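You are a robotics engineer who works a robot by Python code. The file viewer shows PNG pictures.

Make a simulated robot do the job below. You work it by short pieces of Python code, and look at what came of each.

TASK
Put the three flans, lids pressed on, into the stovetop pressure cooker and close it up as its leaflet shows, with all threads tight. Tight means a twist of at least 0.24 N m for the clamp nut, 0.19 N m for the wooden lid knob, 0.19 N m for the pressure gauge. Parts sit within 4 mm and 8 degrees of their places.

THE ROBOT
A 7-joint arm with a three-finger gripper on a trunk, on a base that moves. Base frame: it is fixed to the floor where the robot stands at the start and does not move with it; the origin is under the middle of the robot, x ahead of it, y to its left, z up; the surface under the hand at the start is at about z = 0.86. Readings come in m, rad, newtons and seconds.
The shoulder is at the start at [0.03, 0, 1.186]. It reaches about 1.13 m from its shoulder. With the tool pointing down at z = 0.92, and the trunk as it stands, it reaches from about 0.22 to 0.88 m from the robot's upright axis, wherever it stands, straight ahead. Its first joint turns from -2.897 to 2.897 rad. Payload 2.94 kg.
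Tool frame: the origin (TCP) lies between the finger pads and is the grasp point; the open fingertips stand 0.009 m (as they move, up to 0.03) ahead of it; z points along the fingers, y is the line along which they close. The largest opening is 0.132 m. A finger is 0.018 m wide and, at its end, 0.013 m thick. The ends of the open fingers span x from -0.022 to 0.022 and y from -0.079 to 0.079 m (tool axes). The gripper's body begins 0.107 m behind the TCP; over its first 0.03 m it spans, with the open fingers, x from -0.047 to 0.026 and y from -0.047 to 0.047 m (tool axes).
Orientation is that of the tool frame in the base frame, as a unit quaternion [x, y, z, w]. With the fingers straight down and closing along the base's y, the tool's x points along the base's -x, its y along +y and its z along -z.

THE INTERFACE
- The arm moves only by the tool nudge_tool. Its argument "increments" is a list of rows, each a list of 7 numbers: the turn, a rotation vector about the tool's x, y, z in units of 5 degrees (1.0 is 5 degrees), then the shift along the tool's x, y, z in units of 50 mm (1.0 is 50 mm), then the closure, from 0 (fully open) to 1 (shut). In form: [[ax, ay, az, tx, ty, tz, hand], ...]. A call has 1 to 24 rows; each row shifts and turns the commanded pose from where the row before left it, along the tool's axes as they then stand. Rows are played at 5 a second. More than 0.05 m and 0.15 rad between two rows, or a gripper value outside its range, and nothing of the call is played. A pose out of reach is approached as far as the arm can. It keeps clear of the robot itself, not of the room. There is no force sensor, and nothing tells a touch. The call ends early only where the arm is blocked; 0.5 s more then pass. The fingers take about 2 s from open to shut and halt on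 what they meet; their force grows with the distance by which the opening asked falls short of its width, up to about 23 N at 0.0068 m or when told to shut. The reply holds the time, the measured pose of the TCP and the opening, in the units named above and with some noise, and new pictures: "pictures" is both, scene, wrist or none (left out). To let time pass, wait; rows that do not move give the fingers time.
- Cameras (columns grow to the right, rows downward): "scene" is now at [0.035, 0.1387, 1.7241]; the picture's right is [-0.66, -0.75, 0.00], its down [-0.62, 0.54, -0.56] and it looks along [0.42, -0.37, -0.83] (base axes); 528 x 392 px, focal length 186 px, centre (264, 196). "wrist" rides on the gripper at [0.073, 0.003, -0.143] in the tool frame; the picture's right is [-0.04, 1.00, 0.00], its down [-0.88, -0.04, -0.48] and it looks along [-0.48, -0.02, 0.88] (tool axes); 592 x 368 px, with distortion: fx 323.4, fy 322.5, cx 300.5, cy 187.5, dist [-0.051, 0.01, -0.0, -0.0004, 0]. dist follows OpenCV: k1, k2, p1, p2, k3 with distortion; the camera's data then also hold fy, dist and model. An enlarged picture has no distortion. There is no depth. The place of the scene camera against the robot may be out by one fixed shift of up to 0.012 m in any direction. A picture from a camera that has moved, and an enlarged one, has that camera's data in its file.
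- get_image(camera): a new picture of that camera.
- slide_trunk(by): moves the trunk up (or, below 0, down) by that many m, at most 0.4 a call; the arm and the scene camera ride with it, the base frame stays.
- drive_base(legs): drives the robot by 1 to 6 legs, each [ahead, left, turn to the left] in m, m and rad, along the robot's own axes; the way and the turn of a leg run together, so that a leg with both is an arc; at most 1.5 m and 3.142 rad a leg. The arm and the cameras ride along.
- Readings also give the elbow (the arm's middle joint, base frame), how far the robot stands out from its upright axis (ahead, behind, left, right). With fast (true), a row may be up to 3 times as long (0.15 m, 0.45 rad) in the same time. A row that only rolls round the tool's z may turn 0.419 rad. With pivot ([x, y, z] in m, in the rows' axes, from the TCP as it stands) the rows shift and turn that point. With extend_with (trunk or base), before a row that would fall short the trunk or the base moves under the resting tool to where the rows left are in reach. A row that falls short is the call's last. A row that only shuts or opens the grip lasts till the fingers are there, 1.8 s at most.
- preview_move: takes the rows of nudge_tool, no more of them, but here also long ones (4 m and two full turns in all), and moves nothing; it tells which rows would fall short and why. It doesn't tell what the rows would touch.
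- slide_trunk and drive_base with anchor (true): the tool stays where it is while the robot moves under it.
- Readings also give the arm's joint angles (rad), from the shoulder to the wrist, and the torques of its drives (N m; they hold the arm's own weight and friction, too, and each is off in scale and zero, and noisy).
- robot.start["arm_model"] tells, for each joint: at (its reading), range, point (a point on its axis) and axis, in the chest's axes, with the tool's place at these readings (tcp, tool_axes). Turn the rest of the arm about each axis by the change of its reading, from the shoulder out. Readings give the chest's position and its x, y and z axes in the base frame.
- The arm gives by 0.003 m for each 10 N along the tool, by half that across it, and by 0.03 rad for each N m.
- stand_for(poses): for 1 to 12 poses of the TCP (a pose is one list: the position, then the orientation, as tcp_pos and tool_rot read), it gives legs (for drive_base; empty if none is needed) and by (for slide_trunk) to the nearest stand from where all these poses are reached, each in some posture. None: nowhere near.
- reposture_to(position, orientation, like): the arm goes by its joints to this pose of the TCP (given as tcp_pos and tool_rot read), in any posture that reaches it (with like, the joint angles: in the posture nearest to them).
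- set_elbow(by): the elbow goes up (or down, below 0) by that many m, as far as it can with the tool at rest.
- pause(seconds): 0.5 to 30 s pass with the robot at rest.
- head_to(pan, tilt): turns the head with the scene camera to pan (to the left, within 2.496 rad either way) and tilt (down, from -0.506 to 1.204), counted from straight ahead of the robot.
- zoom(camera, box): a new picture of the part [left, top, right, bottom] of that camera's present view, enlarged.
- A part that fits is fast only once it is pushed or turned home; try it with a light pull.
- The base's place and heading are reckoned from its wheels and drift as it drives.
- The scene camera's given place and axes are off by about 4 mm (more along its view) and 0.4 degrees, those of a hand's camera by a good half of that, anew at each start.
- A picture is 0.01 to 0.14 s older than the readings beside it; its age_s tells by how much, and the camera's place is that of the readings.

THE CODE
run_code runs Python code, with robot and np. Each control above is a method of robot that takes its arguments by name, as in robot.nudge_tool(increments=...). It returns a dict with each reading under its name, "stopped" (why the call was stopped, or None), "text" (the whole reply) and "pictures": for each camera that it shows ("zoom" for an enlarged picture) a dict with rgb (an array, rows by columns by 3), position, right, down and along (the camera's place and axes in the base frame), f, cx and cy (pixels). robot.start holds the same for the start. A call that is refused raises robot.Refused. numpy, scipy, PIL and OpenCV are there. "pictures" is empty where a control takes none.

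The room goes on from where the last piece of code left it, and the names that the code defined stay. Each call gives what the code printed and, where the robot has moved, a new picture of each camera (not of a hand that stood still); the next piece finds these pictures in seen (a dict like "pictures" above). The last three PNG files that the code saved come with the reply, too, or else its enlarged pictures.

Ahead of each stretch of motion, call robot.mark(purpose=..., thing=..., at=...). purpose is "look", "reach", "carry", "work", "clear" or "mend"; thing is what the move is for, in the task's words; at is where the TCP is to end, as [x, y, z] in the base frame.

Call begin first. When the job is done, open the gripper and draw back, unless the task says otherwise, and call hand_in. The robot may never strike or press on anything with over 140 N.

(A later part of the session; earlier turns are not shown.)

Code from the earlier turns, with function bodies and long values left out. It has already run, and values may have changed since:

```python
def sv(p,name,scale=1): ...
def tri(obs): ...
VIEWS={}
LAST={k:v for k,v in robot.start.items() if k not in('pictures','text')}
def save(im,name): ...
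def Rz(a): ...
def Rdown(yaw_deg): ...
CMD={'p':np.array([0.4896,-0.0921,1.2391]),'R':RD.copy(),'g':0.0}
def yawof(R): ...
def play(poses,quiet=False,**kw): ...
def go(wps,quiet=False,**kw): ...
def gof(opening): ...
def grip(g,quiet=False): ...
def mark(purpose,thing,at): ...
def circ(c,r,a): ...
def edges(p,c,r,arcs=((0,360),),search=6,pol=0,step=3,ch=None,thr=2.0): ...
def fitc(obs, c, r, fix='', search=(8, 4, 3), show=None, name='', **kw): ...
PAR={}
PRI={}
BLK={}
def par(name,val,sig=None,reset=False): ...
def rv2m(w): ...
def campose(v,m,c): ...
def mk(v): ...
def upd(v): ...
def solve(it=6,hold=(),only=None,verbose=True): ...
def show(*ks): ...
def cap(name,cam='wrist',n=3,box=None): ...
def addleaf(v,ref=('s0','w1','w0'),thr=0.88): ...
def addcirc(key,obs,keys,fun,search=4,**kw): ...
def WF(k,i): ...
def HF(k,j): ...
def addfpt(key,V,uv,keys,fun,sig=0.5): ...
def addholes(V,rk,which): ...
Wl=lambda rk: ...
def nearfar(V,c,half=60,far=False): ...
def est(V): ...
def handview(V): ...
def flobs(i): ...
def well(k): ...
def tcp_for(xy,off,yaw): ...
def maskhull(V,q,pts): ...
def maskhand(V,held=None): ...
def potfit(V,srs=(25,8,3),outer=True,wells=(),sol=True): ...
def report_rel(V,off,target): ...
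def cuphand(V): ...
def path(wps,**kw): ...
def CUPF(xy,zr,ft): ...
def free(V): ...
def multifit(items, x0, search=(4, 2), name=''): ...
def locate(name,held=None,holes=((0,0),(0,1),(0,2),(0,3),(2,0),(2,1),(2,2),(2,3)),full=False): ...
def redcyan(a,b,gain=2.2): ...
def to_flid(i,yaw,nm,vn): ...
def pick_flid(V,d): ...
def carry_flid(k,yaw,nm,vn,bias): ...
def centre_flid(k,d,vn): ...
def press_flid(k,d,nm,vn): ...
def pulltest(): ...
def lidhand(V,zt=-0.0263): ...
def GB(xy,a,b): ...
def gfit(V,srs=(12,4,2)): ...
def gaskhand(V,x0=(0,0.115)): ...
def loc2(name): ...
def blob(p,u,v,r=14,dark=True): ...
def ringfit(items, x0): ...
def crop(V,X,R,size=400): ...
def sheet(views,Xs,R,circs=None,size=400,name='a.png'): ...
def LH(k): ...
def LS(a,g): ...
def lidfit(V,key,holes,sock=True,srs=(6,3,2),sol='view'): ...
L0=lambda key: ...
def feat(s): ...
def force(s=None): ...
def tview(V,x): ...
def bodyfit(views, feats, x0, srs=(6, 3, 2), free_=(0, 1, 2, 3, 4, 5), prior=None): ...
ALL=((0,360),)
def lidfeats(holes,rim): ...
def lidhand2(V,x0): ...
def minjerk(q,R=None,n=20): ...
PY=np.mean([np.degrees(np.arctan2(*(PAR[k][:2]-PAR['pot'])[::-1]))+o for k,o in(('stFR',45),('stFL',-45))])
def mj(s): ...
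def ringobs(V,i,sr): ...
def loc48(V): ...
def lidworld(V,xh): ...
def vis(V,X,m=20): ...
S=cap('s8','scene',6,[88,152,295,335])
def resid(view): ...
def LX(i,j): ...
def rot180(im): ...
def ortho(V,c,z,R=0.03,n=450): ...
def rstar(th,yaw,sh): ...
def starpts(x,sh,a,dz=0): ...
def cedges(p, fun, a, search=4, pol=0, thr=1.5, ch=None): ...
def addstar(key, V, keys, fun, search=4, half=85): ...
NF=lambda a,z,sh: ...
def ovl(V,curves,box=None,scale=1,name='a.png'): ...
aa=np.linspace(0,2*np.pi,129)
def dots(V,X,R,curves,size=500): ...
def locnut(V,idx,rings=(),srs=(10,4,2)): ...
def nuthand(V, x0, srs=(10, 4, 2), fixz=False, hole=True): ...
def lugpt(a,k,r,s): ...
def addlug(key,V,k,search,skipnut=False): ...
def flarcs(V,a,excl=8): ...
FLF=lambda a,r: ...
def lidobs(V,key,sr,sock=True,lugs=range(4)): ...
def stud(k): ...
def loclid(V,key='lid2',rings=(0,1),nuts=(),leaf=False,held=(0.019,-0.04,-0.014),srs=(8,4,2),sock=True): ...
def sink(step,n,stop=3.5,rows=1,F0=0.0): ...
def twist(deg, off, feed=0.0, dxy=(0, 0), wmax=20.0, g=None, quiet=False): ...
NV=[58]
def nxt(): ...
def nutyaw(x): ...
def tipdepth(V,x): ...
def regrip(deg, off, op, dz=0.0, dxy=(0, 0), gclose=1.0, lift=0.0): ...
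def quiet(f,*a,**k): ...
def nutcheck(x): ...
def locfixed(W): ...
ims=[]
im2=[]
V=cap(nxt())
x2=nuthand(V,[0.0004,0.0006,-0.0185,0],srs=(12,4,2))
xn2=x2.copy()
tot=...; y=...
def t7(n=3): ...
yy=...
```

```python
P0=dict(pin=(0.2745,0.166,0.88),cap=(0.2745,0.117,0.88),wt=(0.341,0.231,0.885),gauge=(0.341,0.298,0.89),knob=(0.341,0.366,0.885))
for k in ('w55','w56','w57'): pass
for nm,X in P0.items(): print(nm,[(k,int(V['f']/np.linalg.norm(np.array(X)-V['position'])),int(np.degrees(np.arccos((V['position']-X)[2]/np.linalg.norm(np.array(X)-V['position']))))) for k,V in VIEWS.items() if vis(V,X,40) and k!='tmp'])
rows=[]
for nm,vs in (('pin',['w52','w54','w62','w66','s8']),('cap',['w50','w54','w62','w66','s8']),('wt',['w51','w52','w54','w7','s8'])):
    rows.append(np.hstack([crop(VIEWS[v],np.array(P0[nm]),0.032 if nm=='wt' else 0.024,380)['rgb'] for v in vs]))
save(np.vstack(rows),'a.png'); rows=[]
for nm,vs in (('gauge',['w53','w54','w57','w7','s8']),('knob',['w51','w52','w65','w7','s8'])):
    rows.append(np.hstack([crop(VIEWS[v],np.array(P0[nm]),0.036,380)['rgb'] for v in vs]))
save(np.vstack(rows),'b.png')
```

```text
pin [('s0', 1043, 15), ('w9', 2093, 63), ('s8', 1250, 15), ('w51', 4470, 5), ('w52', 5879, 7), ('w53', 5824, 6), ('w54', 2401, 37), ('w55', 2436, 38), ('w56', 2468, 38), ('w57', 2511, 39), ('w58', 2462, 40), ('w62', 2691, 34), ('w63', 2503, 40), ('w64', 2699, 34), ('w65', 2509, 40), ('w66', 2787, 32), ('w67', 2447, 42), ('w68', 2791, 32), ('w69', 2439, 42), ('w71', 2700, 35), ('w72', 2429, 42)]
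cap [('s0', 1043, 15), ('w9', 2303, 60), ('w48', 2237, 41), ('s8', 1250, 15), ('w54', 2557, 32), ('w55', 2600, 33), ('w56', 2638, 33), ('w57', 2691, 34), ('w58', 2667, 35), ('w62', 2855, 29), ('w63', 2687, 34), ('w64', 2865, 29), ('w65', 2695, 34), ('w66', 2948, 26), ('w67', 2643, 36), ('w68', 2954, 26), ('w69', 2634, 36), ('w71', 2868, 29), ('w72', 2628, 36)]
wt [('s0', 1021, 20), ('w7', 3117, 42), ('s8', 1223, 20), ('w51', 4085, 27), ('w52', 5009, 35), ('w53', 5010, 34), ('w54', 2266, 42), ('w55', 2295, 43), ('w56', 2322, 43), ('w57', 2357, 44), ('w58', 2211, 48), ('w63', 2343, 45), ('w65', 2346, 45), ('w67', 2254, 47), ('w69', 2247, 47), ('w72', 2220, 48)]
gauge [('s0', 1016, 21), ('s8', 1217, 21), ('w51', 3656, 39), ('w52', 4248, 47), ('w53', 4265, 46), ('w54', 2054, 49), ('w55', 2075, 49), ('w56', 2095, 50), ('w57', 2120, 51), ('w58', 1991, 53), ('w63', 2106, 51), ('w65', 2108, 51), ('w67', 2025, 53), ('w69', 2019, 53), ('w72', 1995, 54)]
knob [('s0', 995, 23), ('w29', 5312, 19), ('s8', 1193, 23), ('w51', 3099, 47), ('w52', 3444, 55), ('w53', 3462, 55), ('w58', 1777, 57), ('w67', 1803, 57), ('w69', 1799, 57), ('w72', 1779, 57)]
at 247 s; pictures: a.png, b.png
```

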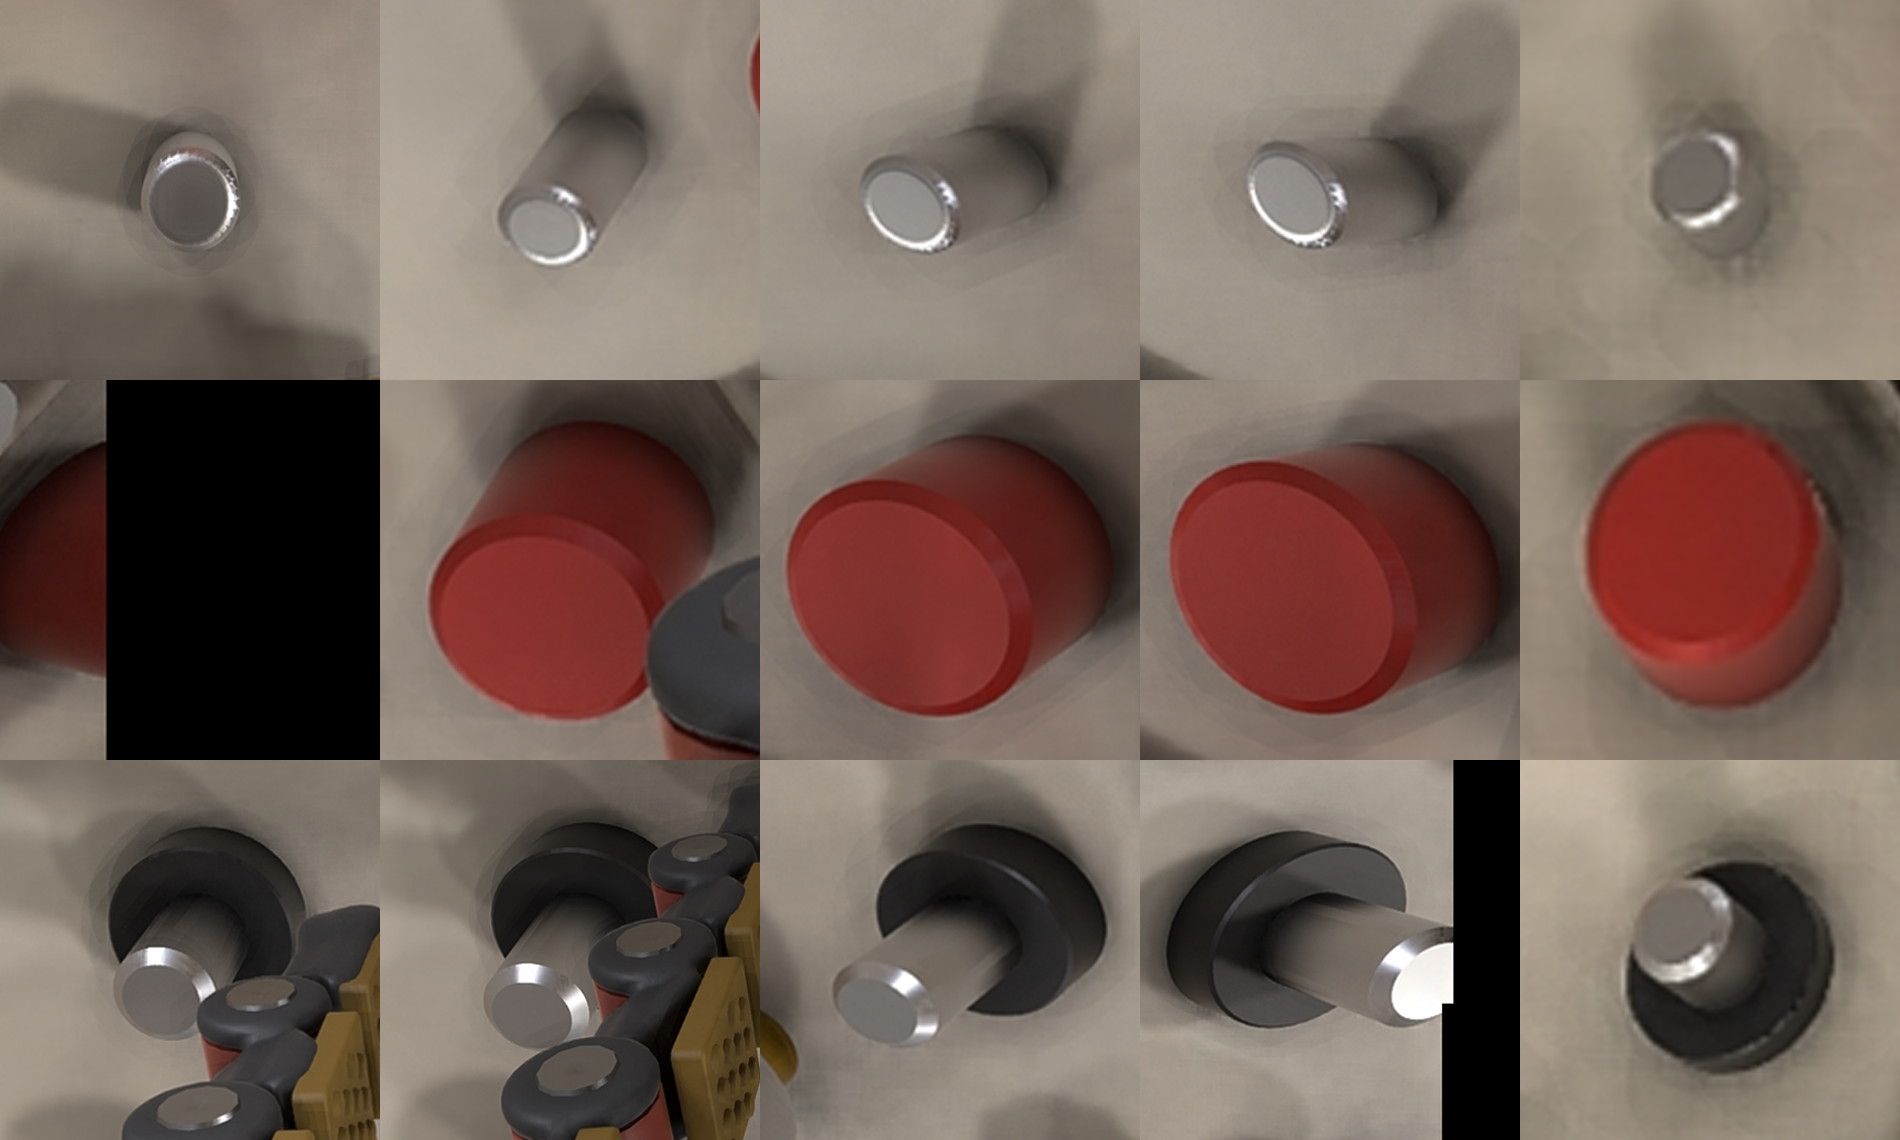

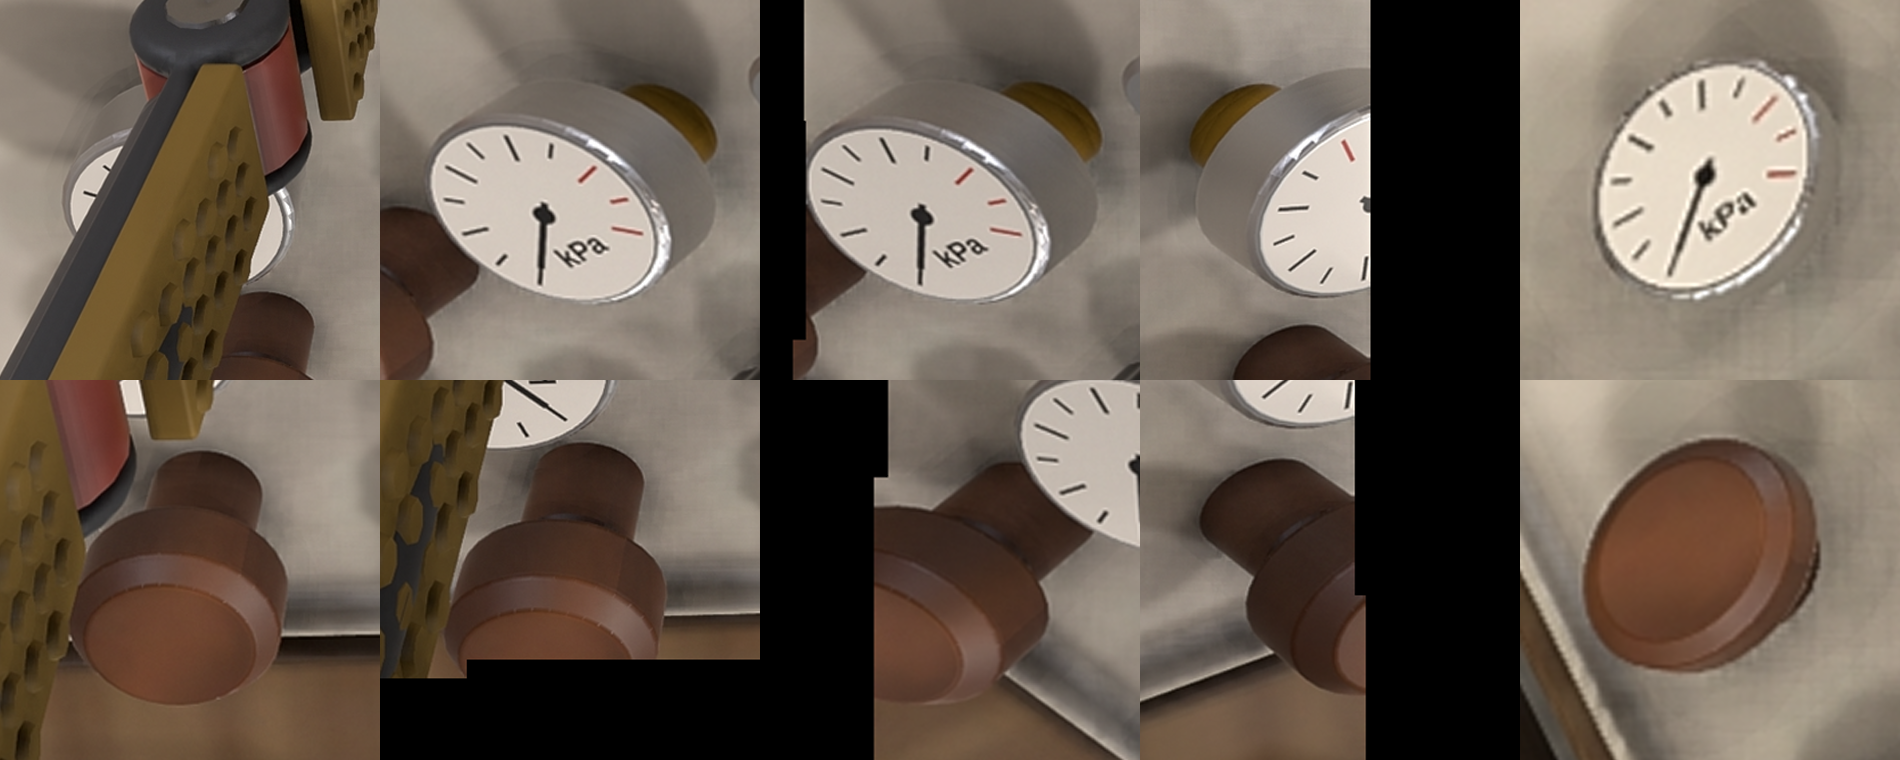

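```python
RR=dict(pin=0.024,cap=0.024,wt=0.032,gauge=0.036,knob=0.036)
OB=dict(pin=[('w52',189,201),('w54',166,229),('w62',146,203),('w66',151,193),('s8',172,178)],cap=[('w54',163,247),('w62',141,220),('w66',145,210),('s8',177,158)],
 wt=[('w51',161,238),('w52',152,252),('w54',117,250),('s8',158,160)],gauge=[('w54',164,214),('w57',161,215),('s8',186,174),('w7',231,204)],knob=[('w51',170,264),('s8',160,170)])
TOP={}
for nm in OB:
    X,e=tri([(crop(VIEWS[v],np.array(P0[nm]),RR[nm],380),u,w) for v,u,w in OB[nm]]); TOP[nm]=X; print(nm,X,np.round(e*1e3,2))
def side(V,c,near=True,half=70):
    d=V['position'][:2]-np.array(c[:2]); a=np.degrees(np.arctan2(d[1],d[0]))+(0 if near else 180); return (V,((a-half,a+half),))
Vs=lambda *n:[VIEWS[k] for k in n]
G={}
G['pin']=fitc(Vs('w51','w52','w53','w54','w62','w66'),TOP['pin'],0.0046,search=(4,2),name='pin top',step=10)
G['cap']=fitc(Vs('w54','w55','w62','w64','w66','w68','s8'),TOP['cap'],0.0125,search=(4,2),name='cap top',step=6)
G['wt']=fitc(Vs('w51','w52','w54','w55','w57','s8'),TOP['wt'],0.0058,search=(4,2),name='wt top',step=10)
G['gauge']=fitc(Vs('w54','w55','w57','w7','s8'),TOP['gauge'],0.019,search=(5,3,2),name='dial',pol=-1,step=5)
G['knob']=fitc(Vs('w51','w52','w29','s8'),TOP['knob'],0.015,search=(5,3,2),name='knob top',step=5)
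c=G['cap']; G['capb']=fitc([side(V,c) for V in Vs('w54','w55','w62','w64','w66','w68','s8')],[c[0],c[1],0.8665],0.0142,fix='xy',search=(6,3,2),name='cap foot',ch=(1,-1,0),pol=-1)
c=G['wt']; G['wtb']=fitc([side(V,c) for V in Vs('w51','w52','w54','w55','w7','s8')],[c[0],c[1],0.8665],0.0155,fix='xy',search=(6,3,2),name='wt foot',pol=1)
c=G['knob']; G['knb']=fitc([side(V,c,half=80) for V in Vs('w51','w52','w53','w7')],[c[0],c[1],0.8665],0.011,fix='xy',search=(6,3,2),name='knob foot',pol=1)
c=G['gauge']; G['gb']=fitc([side(V,c,half=60) for V in Vs('w54','w55','w57','w7')],[c[0],c[1],0.8665],0.010,fix='xy',search=(6,3,2),name='gauge foot',ch=(0,0,1),pol=1)
```

```text
pin [0.2746 0.1662 0.8884] [0.13 0.48 0.21 0.53 0.51]
cap [0.2746 0.1163 0.8946] [0.32 0.29 0.51 0.11]
wt [0.3406 0.2304 0.9054] [0.27 0.44 0.12 0.64]
gauge [0.3407 0.2956 0.8994] [0.12 0.05 0.15 0.18]
knob [0.3408 0.3636 0.9045] [0.05 0.05]
pin top c [0.2745 0.166  0.8901] r 0.0047 n [36, 36, 36, 25, 24, 17] med|res| 0.40 px inl 0.91
cap top c [0.2749 0.1155 0.897 ] r 0.0127 n [23, 24, 52, 52, 43, 41, 42] med|res| 0.64 px inl 0.78
wt top c [0.3405 0.2309 0.9053] r 0.0060 n [14, 3, 32, 34, 33, 23] med|res| 0.12 px inl 0.91
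dial c [0.3406 0.2959 0.8994] r 0.0190 n [72, 72, 65, 35, 72] med|res| 0.15 px inl 0.96
knob top c [0.3409 0.3633 0.904 ] r 0.0151 n [0, 0, 18, 55] med|res| 0.22 px inl 0.99
cap foot c [0.2749 0.1155 0.8683] r 0.0143 n [23, 24, 47, 47, 41, 30, 45] med|res| 0.30 px inl 0.81
wt foot c [0.3405 0.2309 0.8678] r 0.0160 n [30, 20, 47, 47, 47, 47] med|res| 0.08 px inl 1.00
knob foot c [0.3409 0.3633 0.8678] r 0.0114 n [0, 0, 0, 46] med|res| 0.34 px inl 0.89
gauge foot c [0.3406 0.2959 0.8672] r 0.0099 n [40, 40, 41, 40] med|res| 0.14 px inl 1.00
at 247 s; pictures: none, as the robot has not moved
```

```python
NH=0.019
def leave_and_reach(i,yaw,op,vias,zup=1.062,zg=0.9040,rspan=(0.1,0.8),bias=(0.0004,-0.0009)):
    mark('clear','clamp nut',[*CMD['p'][:2],zup]); grip(gof(0.042),True)
    xy=tcp_for(PAR['nut%d'%i],(0.001,0.0005),yaw)-np.array(bias)
    mark('reach','clamp nut',[*xy,zg])
    return go([(*CMD['p'][:2],zup),*vias,(*xy,0.975),(*xy,zg)],R=Rdown(yaw),g=gof(op),rspan=rspan,gspan=(0.1,0.5),blend=0.035,v=0.036)
leave_and_reach(1,90,0.044,[(0.295,0.10,1.055)])
V=cap(nxt()); maskhand(V); locnut(V,(1,2,3),(1,)); d=report_rel(V,(0.001,0.0005),PAR['nut1']); save(crop(free(V),np.array([0,0,-0.02]),0.07,800)['rgb'],'a.png')
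```

```text
t=253.2 p [0.2726 0.2568 0.9685] err [-2.9 -1.4 -1. ] rd [ 1.2  1.4 -0.1] rot [-0.14  0.18 -0.08] yaw 89.9 open 0.0440 q7 -0.75 tq [0.65, -13.67, -16.23, -8.94, 0.05, -0.06, 0.25] 
t=254.7 p [0.2749 0.2622 0.9018] err [ 0.3 -3.5 -2.2] rd [0.5 1.9 1.3] rot [-0.2   0.18 -0.23] yaw 89.8 open 0.0440 q7 -0.75 tq [0.68, -17.11, -16.98, -6.31, 0.15, -0.1, 0.23] 
[51, 51, 42, [4]] [-0.34  0.5  -0.45] [0.18 0.1  0.05]
tool [0.2752 0.2628 0.9026] tool-cmd mm [ 0.61 -3.   -1.38] tilt [-0.08  0.19 -0.23] needed shift mm [-0.22  2.09]
at 255 s; pictures: scene, wrist, a.png
```

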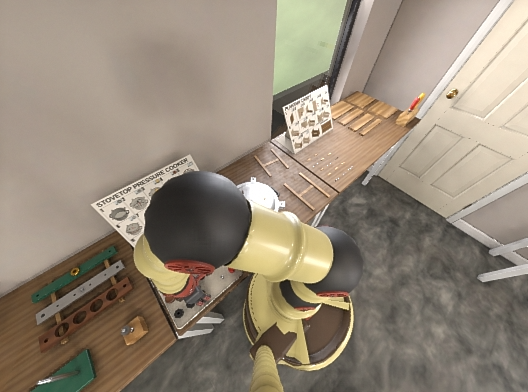

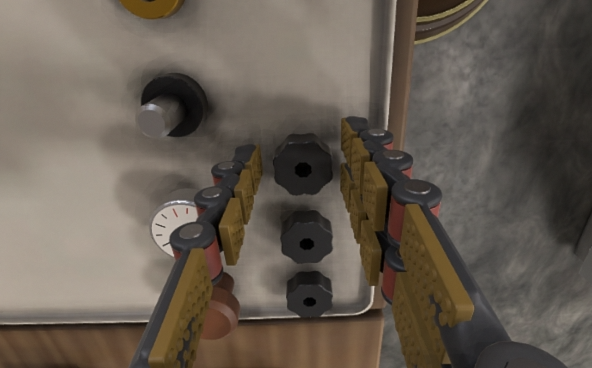

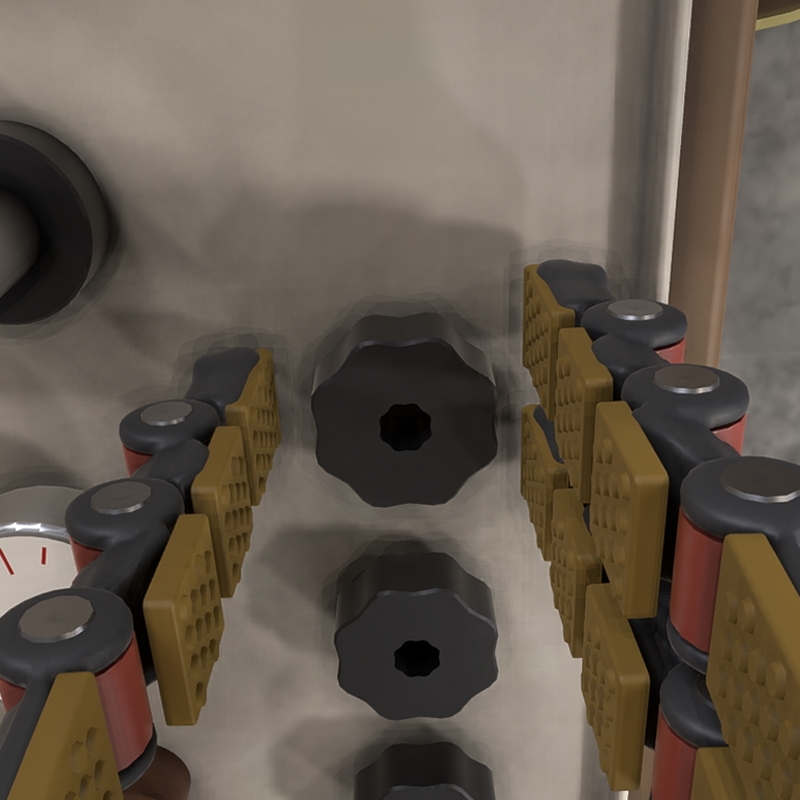

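```python
def close_on(d,dz,ops,gain=0.7):
    p=CMD['p']+np.array([d[0]*gain,d[1]*gain,dz])
    return play([(CMD['p']+(p-CMD['p'])*0.6,CMD['R'],gof(ops[0])),(p,CMD['R'],gof(ops[1])),(p,CMD['R'],1.0)])
def yaw_for(xy,q7): return np.degrees(-q7-np.arctan2(-xy[1],xy[0]))
close_on(d,0.0007,(0.040,0.037))
V=cap(nxt()); maskhand(V); locnut(V,(2,3)); pt,_=est(V); xn=nuthand(V,[0.001,0.0005,PAR['nutz'][0]-pt[2],0],fixz=True)
k=3; yaw=yaw_for(stud(k),-2.88); xy=tcp_for(stud(k),xn,yaw)-np.array([0.0003,-0.001]); zt=stud(k)[2]-xn[2]+NH; print(yaw,xy,zt)
if 0.030<LAST['opening']<0.034 and abs(xn[0]-0.001)<0.002:
    mark('carry','clamp nut',[*xy,zt-0.013])
    go([(*CMD['p'][:2],0.98),(0.35,0.10,1.09),(*xy,1.09),(*xy,zt+0.006)],R=Rdown(yaw),rspan=(0.12,0.88),blend=0.04,v=0.042)
    V=cap(nxt()); loclid(V,rings=()); x2=nuthand(V,xn,srs=(6,3,2),fixz=True); d=report_rel(V,x2,stud(k)); print('over tip',(est(V)[0][2]+xn[2]-NH-stud(k)[2])*1e3)
sv(V,'a.png')
```

```text
t=255.9 p [0.2741 0.2657 0.9029] err [-0.4 -1.5 -1.8] rd [-0.4  2.8  0.6] rot [ 0.15 -0.12 -0.27] yaw 89.7 open 0.0325 q7 -0.74 tq [1.14, -15.63, -16.46, -5.7, -0.01, 0.22, 0.18] 
[51, 44] [ 0.13  0.15 -0.24] [0.2  0.17 0.25]
nut in hand mm [  0.42   0.58 -16.59] yaw 0.7 42 40 22 med 0.22
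142.315607601164 [ 0.5253 -0.2183] 1.0494907141715584
t=260.5 p [ 0.5248 -0.2211  1.055 ] err [-0.5 -2.8 -0.5] rd [ 0.4  2.  -1.9] rot [-0.02  0.29 -0.11] yaw 142.2 open 0.0325 q7 -2.90 tq [0.77, -23.93, -20.33, -11.83, 0.01, -0.06, 0.2] 
 loc 0 [] [[8], [28], 14, 0, 0, 0] v [-0.95 -1.41  1.84] sd [0.33 0.32 0.22] med 0.60
nut in hand mm [  0.34   0.61 -16.59] yaw 0.8 42 28 37 med 0.16
tool [ 0.5254 -0.2208  1.0527] tool-cmd mm [ 0.12 -2.44 -2.76] tilt [-0.13  0.44 -0.25] needed shift mm [0.26 1.54]
over tip 3.2395081608393994
at 261 s; pictures: scene, wrist, a.png
```

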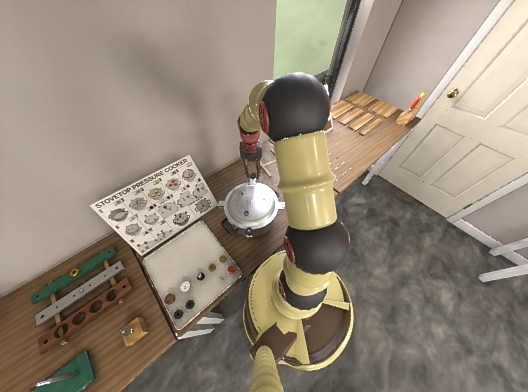

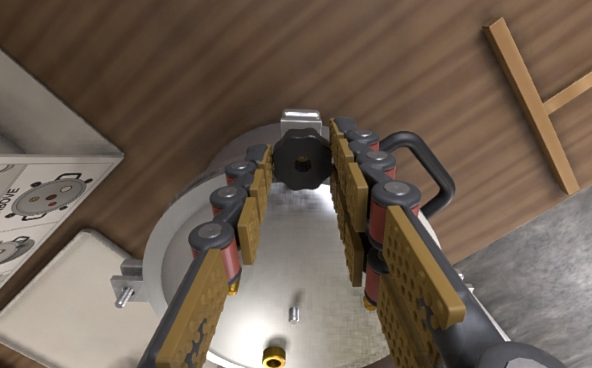

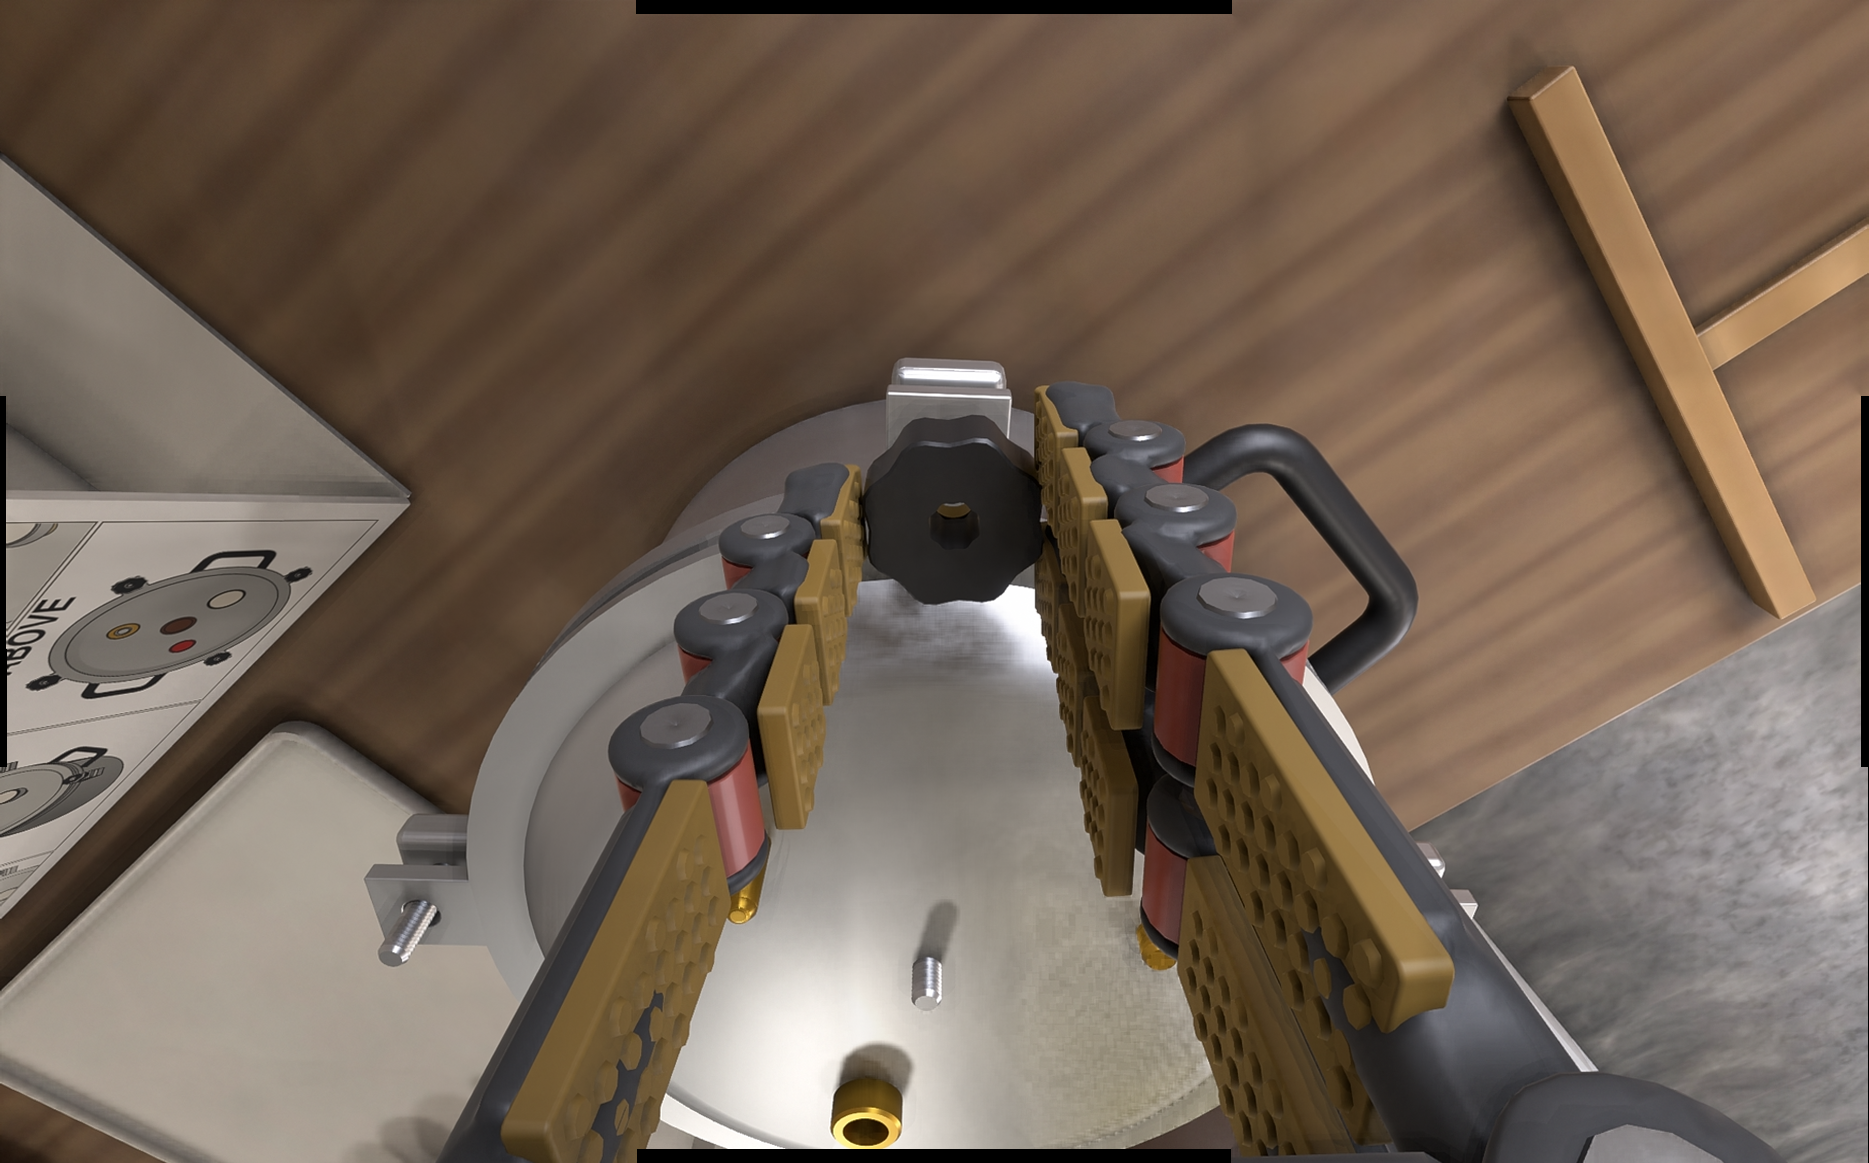

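```python
V=VIEWS['w%d'%NV[0]]
par('tips',[0.1417,1.0139,np.radians(PY)],reset=True)
def TIP(k): return lambda p,t:(p[0]+t[0]*np.cos(t[2]+np.pi/4+k*np.pi/2),p[1]+t[0]*np.sin(t[2]+np.pi/4+k*np.pi/2),t[1],0.003)
CST=lambda a:(a[0],a[1],a[2]+0.0251,0.003)
DF=lambda a:(a[0],a[1],a[2],0.1116)
def lidcurves():
    A=PAR['lid2']; w,L=PAR['lugw']; a=aa[::4]
    return [circ(A[:3],PAR['flr'][0],np.linspace(0,6.283,180)),circ(A[:3],0.1116,np.linspace(0,6.283,120)),np.vstack([np.vstack([lugpt(A,k,np.linspace(0.127,L,10),w),lugpt(A,k,np.linspace(0.127,L,10),-w),lugpt(A,k,L,np.linspace(-w,w,10))]) for k in range(4)]),
      np.vstack([circ(stud(k),0.003,aa[::8]) for k in range(4)]+[circ(CST(A)[:3],0.003,aa[::8]),circ(LS(A,PAR['lidg'])[:3],PAR['lidg'][4],a)])]
def lidsheet(V,pts,R=0.025,size=450,name='a.png'): save(np.hstack([dots(V,X,R,lidcurves(),size) for X in pts]),name)
A=PAR['lid2']
lidsheet(V,[lugpt(A,3,0.148,0)[0],stud(0)-[0,0,0.012],np.array(CST(A)[:3]),np.array(LS(A,PAR['lidg'])[:3])])
print([(k,round(float(np.median(np.abs(r))),2)) for k,r in resid(V['name'])])
S2=cap('s10','scene',6,[207,150,295,245]); sv(S2,'b.png',2)
```

```text
[('lid2fl', 0.37), ('lid2s', 0.96), ('lid2lug0', 0.34)]
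at 261 s; pictures: a.png, b.png
```

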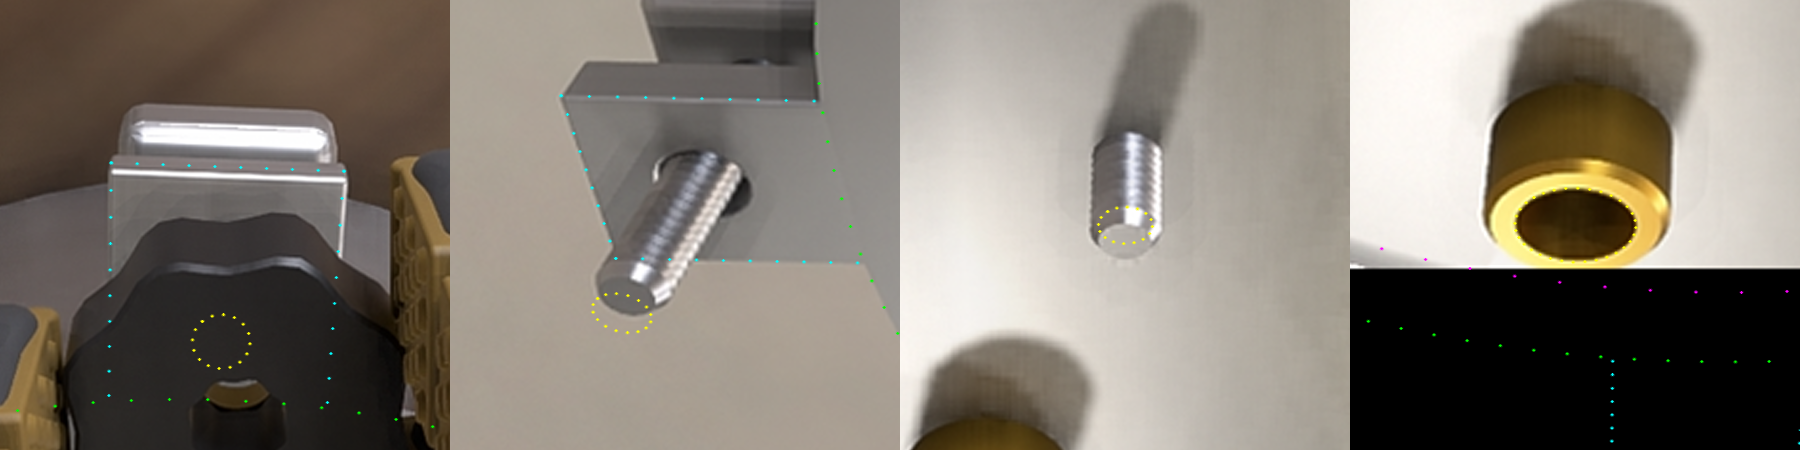

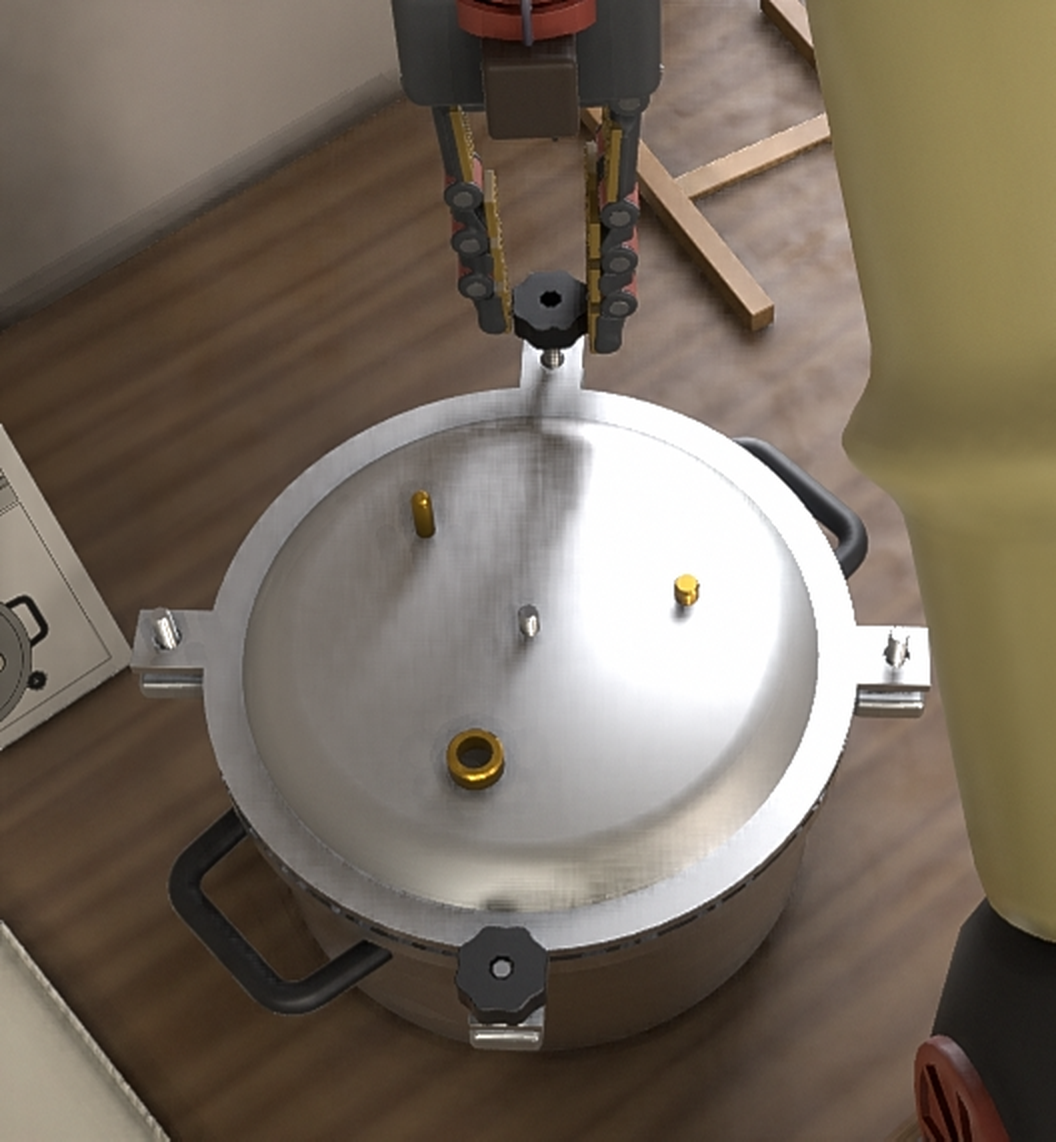

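```python
S3=cap('s11','scene',6,[88,150,295,335]); print(addleaf('s11'))
for sr in(3,2): [ringobs(S3,i,sr) for i in(0,1)]; solve(only=['v_s11'],verbose=False)
show('v_s11'); print(np.median(np.abs(np.concatenate([r for k,r in resid('s11')]))))
A=PAR['lid2']
ims=[[dots(W,lugpt(A,k,0.14,0)[0],0.028,lidcurves(),450) for k in range(4)] for W in (S,S3)]
save(np.vstack([np.hstack(r) for r in ims]),'a.png')
rim=[(d,d+1) for d in np.arange(-130,100,2.) if abs(d%90-45)>8 and not(-75<d<-15)]
g=PAR['lidg']; feats=[(0,0,0,PAR['flr'][0],rim,dict(step=2)),(0,0,0,0.1116,ALL,dict(step=3)),(*LS(np.zeros(4),g),ALL,dict(pol=1,step=12))]
for W in (S,S3): x=bodyfit([W],feats,[*A,0,0],srs=(5,3,2),free_=(0,1,2,4,5),prior=[0.0005,0.0005,0.01,1,1,1])
```

```text
149
v_s11 [-0.11  0.05 -0.61] [0.005 0.011 0.007] sd [0.41 0.52 0.25] [0.029 0.027 0.015]
0.12661502335801295
pose mm [ 420.36 -123.27  996.16] yaw,tilts deg [ 2.2  -0.22 -0.14] [70, 103, 20] med 0.15
pose mm [ 420.13 -123.08  997.98] yaw,tilts deg [ 2.2  -0.78 -0.82] [75, 109, 27] med 0.16
at 261 s; pictures: a.png
```

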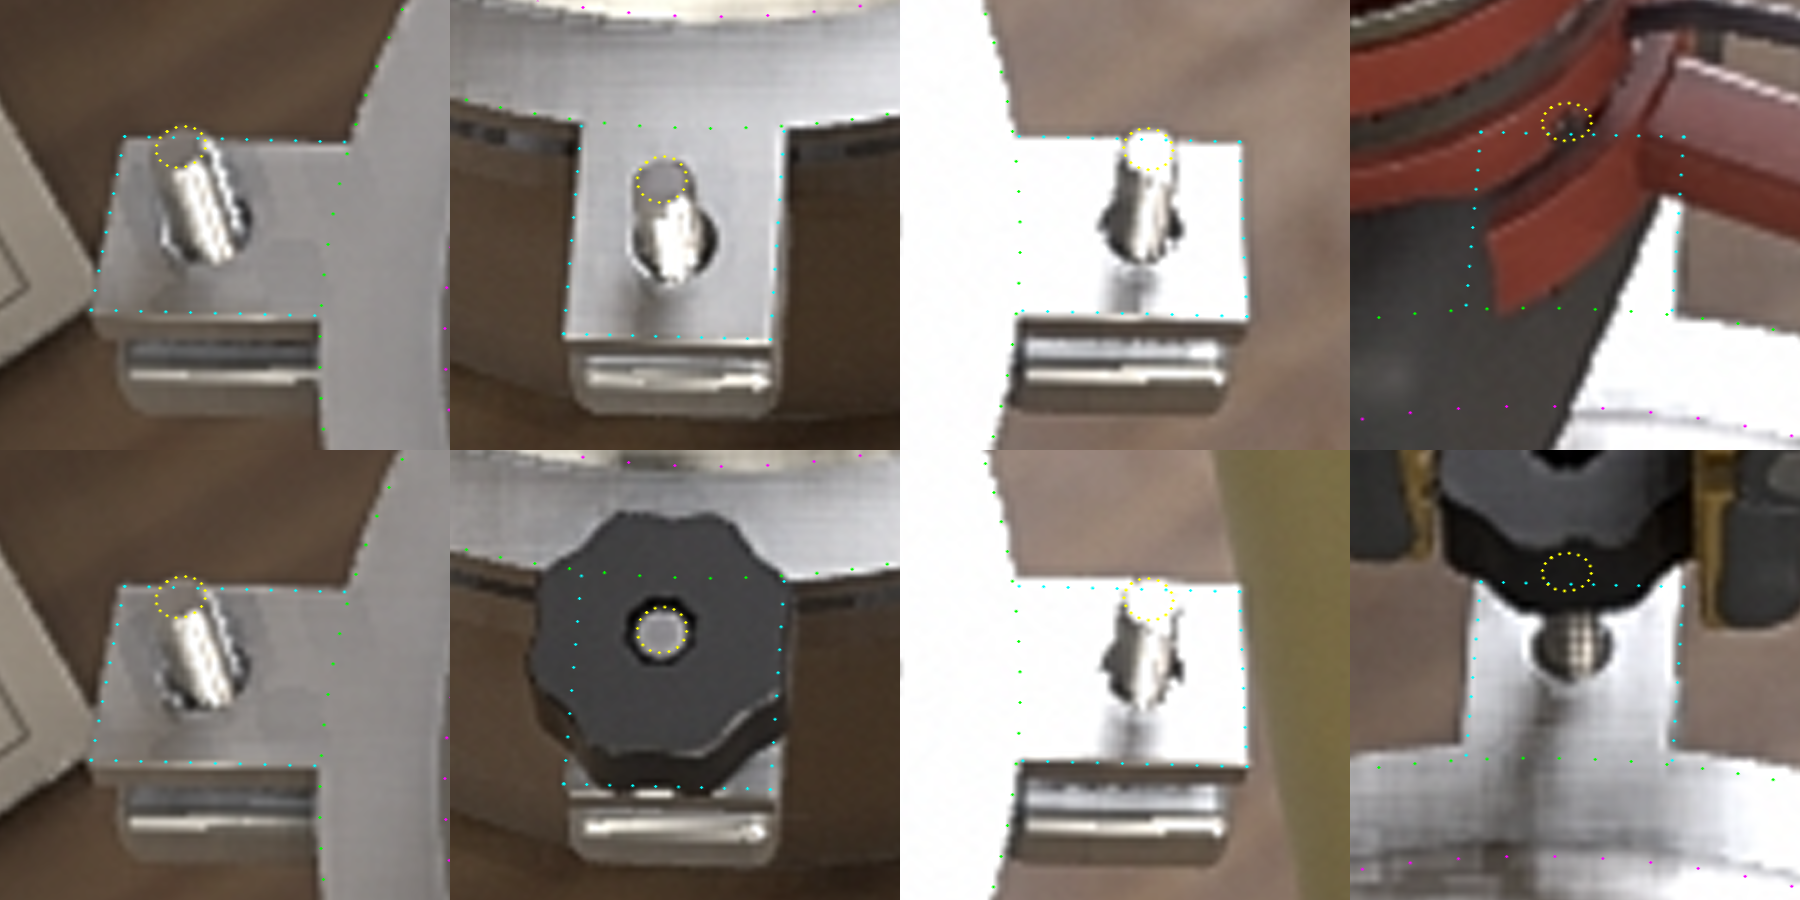

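```python
def Rl6(x): return rv2m([x[4],x[5],0])@Rz(x[3])
def addlid(V,key,sr,sock=True,cst=True,lugs=range(4),nutted=()):
    x=PAR[key]; T=tview(V,x); cam=T['position']; z=np.zeros(4); w,L=PAR['lugw']; g=PAR['lidg']; items=[]
    def D(uv): return np.stack([(uv[:,0]-V['cx'])/V['f'],(uv[:,1]-V['cy'])/V['f'],np.ones(len(uv))],1)
    def nrm(d): return np.array([np.cos(np.radians(d)),np.sin(np.radians(d))])
    def circle(nm,c,arcs,**kw):
        if not len(arcs): return
        uv=edges(T,np.array(c[:3]),c[3],arcs,sr,**kw)
        if len(uv)>=6: items.append((nm,'c',c,D(uv),0.6*max(1,np.sqrt(len(uv)/25))))
    circle('fl',(0,0,0,PAR['flr'][0]),[(d,d+1) for d in np.arange(0,360,2.) if cam[:2]@nrm(d)<0.125 and abs(d%90-45)>9],step=2)
    circle('foot',(0,0,0,0.1116),[(d,d+1) for d in np.arange(0,360,3.) if (0.1116-cam[:2]@nrm(d))/cam[2]<0.55 and abs(d%90-45)>(12 if int(d//90) in nutted else -1)],step=3)
    if sock: circle('sock',LS(z,g),ALL,pol=1,step=12)
    if cst: circle('cst',(0,0,PAR['cstz'][0],0.003),ALL,step=15)
    for k in lugs:
        if k in nutted: continue
        an=np.pi/4+k*np.pi/2; e=np.array([np.cos(an),np.sin(an)]); t=np.array([-e[1],e[0]])
        for sg in(1,-1):
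            uv=cedges(T,lambda r:lugpt(z,k,r,sg*w),np.arange(0.129,0.154,0.001),min(sr,5),thr=2.5)
            if len(uv)>=5 and sg*(cam[:2]@t)<w: items.append(('l%d%+d'%(k,sg),'l',(t,sg*w),D(uv),1.0))
        uv=cedges(T,lambda s:lugpt(z,k,L,s),np.arange(-0.010,0.0101,0.001),min(sr,5),thr=2.5)
        if len(uv)>=5: items.append(('e%d'%k,'l',(e,L),D(uv),1.0 if cam[:2]@e<L else 1.6))
    for k in [k for k in BLK if k[1]==V['name'] and k[0].startswith('lid')]: del BLK[k]
    for nm,ty,c,Dd,sg in items:
        def f(m,cc,x,ty=ty,c=c,Dd=Dd,sg=sg):
            P,R=campose(V,m,cc); Rl=Rl6(x); P=Rl.T@(P-x[:3]); d=Dd@(Rl.T@R).T; s=((c[2] if ty=='c' else 0)-P[2])/d[:,2]; X=(P+d*s[:,None])[:,:2]
            return ((np.hypot(X[:,0]-c[0],X[:,1]-c[1])-c[3]) if ty=='c' else (X@c[0]-c[1]))/s*V['f']/sg
        BLK[('lid'+nm,V['name'])]=(f,[mk(V),'v_'+V['name'],key])
    return {nm:len(Dd) for nm,_,_,Dd,_ in items}
def addtips(V,ks,sr): return [addcirc('tip%d'%k,[V],['pot','tips'],TIP(k),sr,step=15) for k in ks]
def lugz(x): return np.round([(x[2]+(Rl6(x)@lugpt(np.zeros(4),k,0.1417,0)[0])[2]-0.9956)*1e3 for k in range(4)],2)
def lidcurves(x=None):
    x=PAR[LK] if x is None else x; z=np.zeros(4); w,L=PAR['lugw']; Rl=Rl6(x); W=lambda P:P@Rl.T+x[:3]
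    return [W(circ([0,0,0],PAR['flr'][0],np.linspace(0,6.283,180))),W(circ([0,0,0],0.1116,np.linspace(0,6.283,120))),W(np.vstack([np.vstack([lugpt(z,k,np.linspace(0.127,L,10),w),lugpt(z,k,np.linspace(0.127,L,10),-w),lugpt(z,k,L,np.linspace(-w,w,10))]) for k in range(4)])),
      np.vstack([circ(stud(k),0.003,aa[::8]) for k in range(4)]+[W(circ([0,0,PAR['cstz'][0]],0.003,aa[::8])),W(circ(LS(z,PAR['lidg'])[:3],PAR['lidg'][4],aa[::4]))])]
# centre stud's height from the level-lid views
c=fitc([dict(VIEWS[k],valid=np.ones_like(VIEWS[k]['valid'])) for k in('w58','w62','w64','w66')],[*PAR['lid2'][:2],0.9956+0.0265],0.003,search=(8,4,2),name='centre stud',step=15)
par('cstz',[c[2]-PAR['lid2'][2]],reset=True); print(PAR['cstz'],c[:2]-PAR['lid2'][:2])
LK='lid6'; par(LK,[0.4206,-0.1235,0.9975,PAR['lid2'][3],np.radians(-0.56),np.radians(-0.68)],reset=True); PRI.pop(LK,None)
V=VIEWS['w%d'%NV[0]]; PAR['v_'+V['name']][:]=0; upd(V); print(addleaf(V['name'],thr=0.8))
for sr in(10,5,3,2):
    n=addlid(V,LK,sr,nutted=(1,)); m=addtips(V,(0,),sr); n2=addlid(S3,LK,max(2,sr/3),cst=False,nutted=(1,3)); solve(only=[LK,'v_'+V['name']],verbose=False)
print(n,m,n2); show('v_'+V['name'],LK); print(np.degrees(PAR[LK][3:]),lugz(PAR[LK])); print([(k,round(float(np.median(np.abs(r))),2)) for k,r in resid(V['name'])])
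d=report_rel(V,x2,stud(3)); print('over tip',(est(V)[0][2]+xn[2]-NH-stud(3)[2])*1e3)
A=PAR['lid2']; lidsheet(V,[lugpt(A,3,0.148,0)[0],stud(0)-[0,0,0.012],np.array(CST(A)[:3]),np.array(LS(A,PAR['lidg'])[:3])])
```

```text
centre stud c [ 0.4208 -0.1236  1.0218] r 0.0030 n [23, 15, 15, 16] med|res| 0.27 px inl 0.94
[0.0262] [-0.0001  0.0001]
11
{'fl': 8, 'sock': 30, 'cst': 23, 'e0': 13} [[0]] {'fl': 77, 'foot': 72, 'sock': 29, 'l0-1': 25, 'e0': 21, 'l2+1': 25, 'e2': 21}
v_w75 [-0.66 -0.1   0.48] [ 0.051 -0.006  0.093] sd [0.17 0.27 0.22] [0.042 0.028 0.041]
lid6 [ 0.4204 -0.1233  0.9975  0.0408 -0.0117 -0.0128] sd mm [0.11 0.09 0.2  0.71 0.82 0.82]
[ 2.3363 -0.6681 -0.7329] [ 1.94 -0.53  1.91  4.38]
[('lf38', 0.64), ('lf44', 0.34), ('lf56', 0.48), ('lf75', 0.03), ('lf89', 0.28), ('lf96', 0.67), ('lf111', 0.3), ('lf119', 0.26), ('lf130', 0.54), ('lf157', 0.23), ('lf158', 0.41), ('lidfl', 0.14), ('lidsock', 0.32), ('lidcst', 0.5), ('lide0', 0.09)]
tool [ 0.5252 -0.2206  1.0544] tool-cmd mm [-0.08 -2.27 -1.07] tilt [-0.08  0.28 -0.2 ] needed shift mm [0.42 1.36]
over tip 4.9311275072057015
at 261 s; pictures: a.png
```

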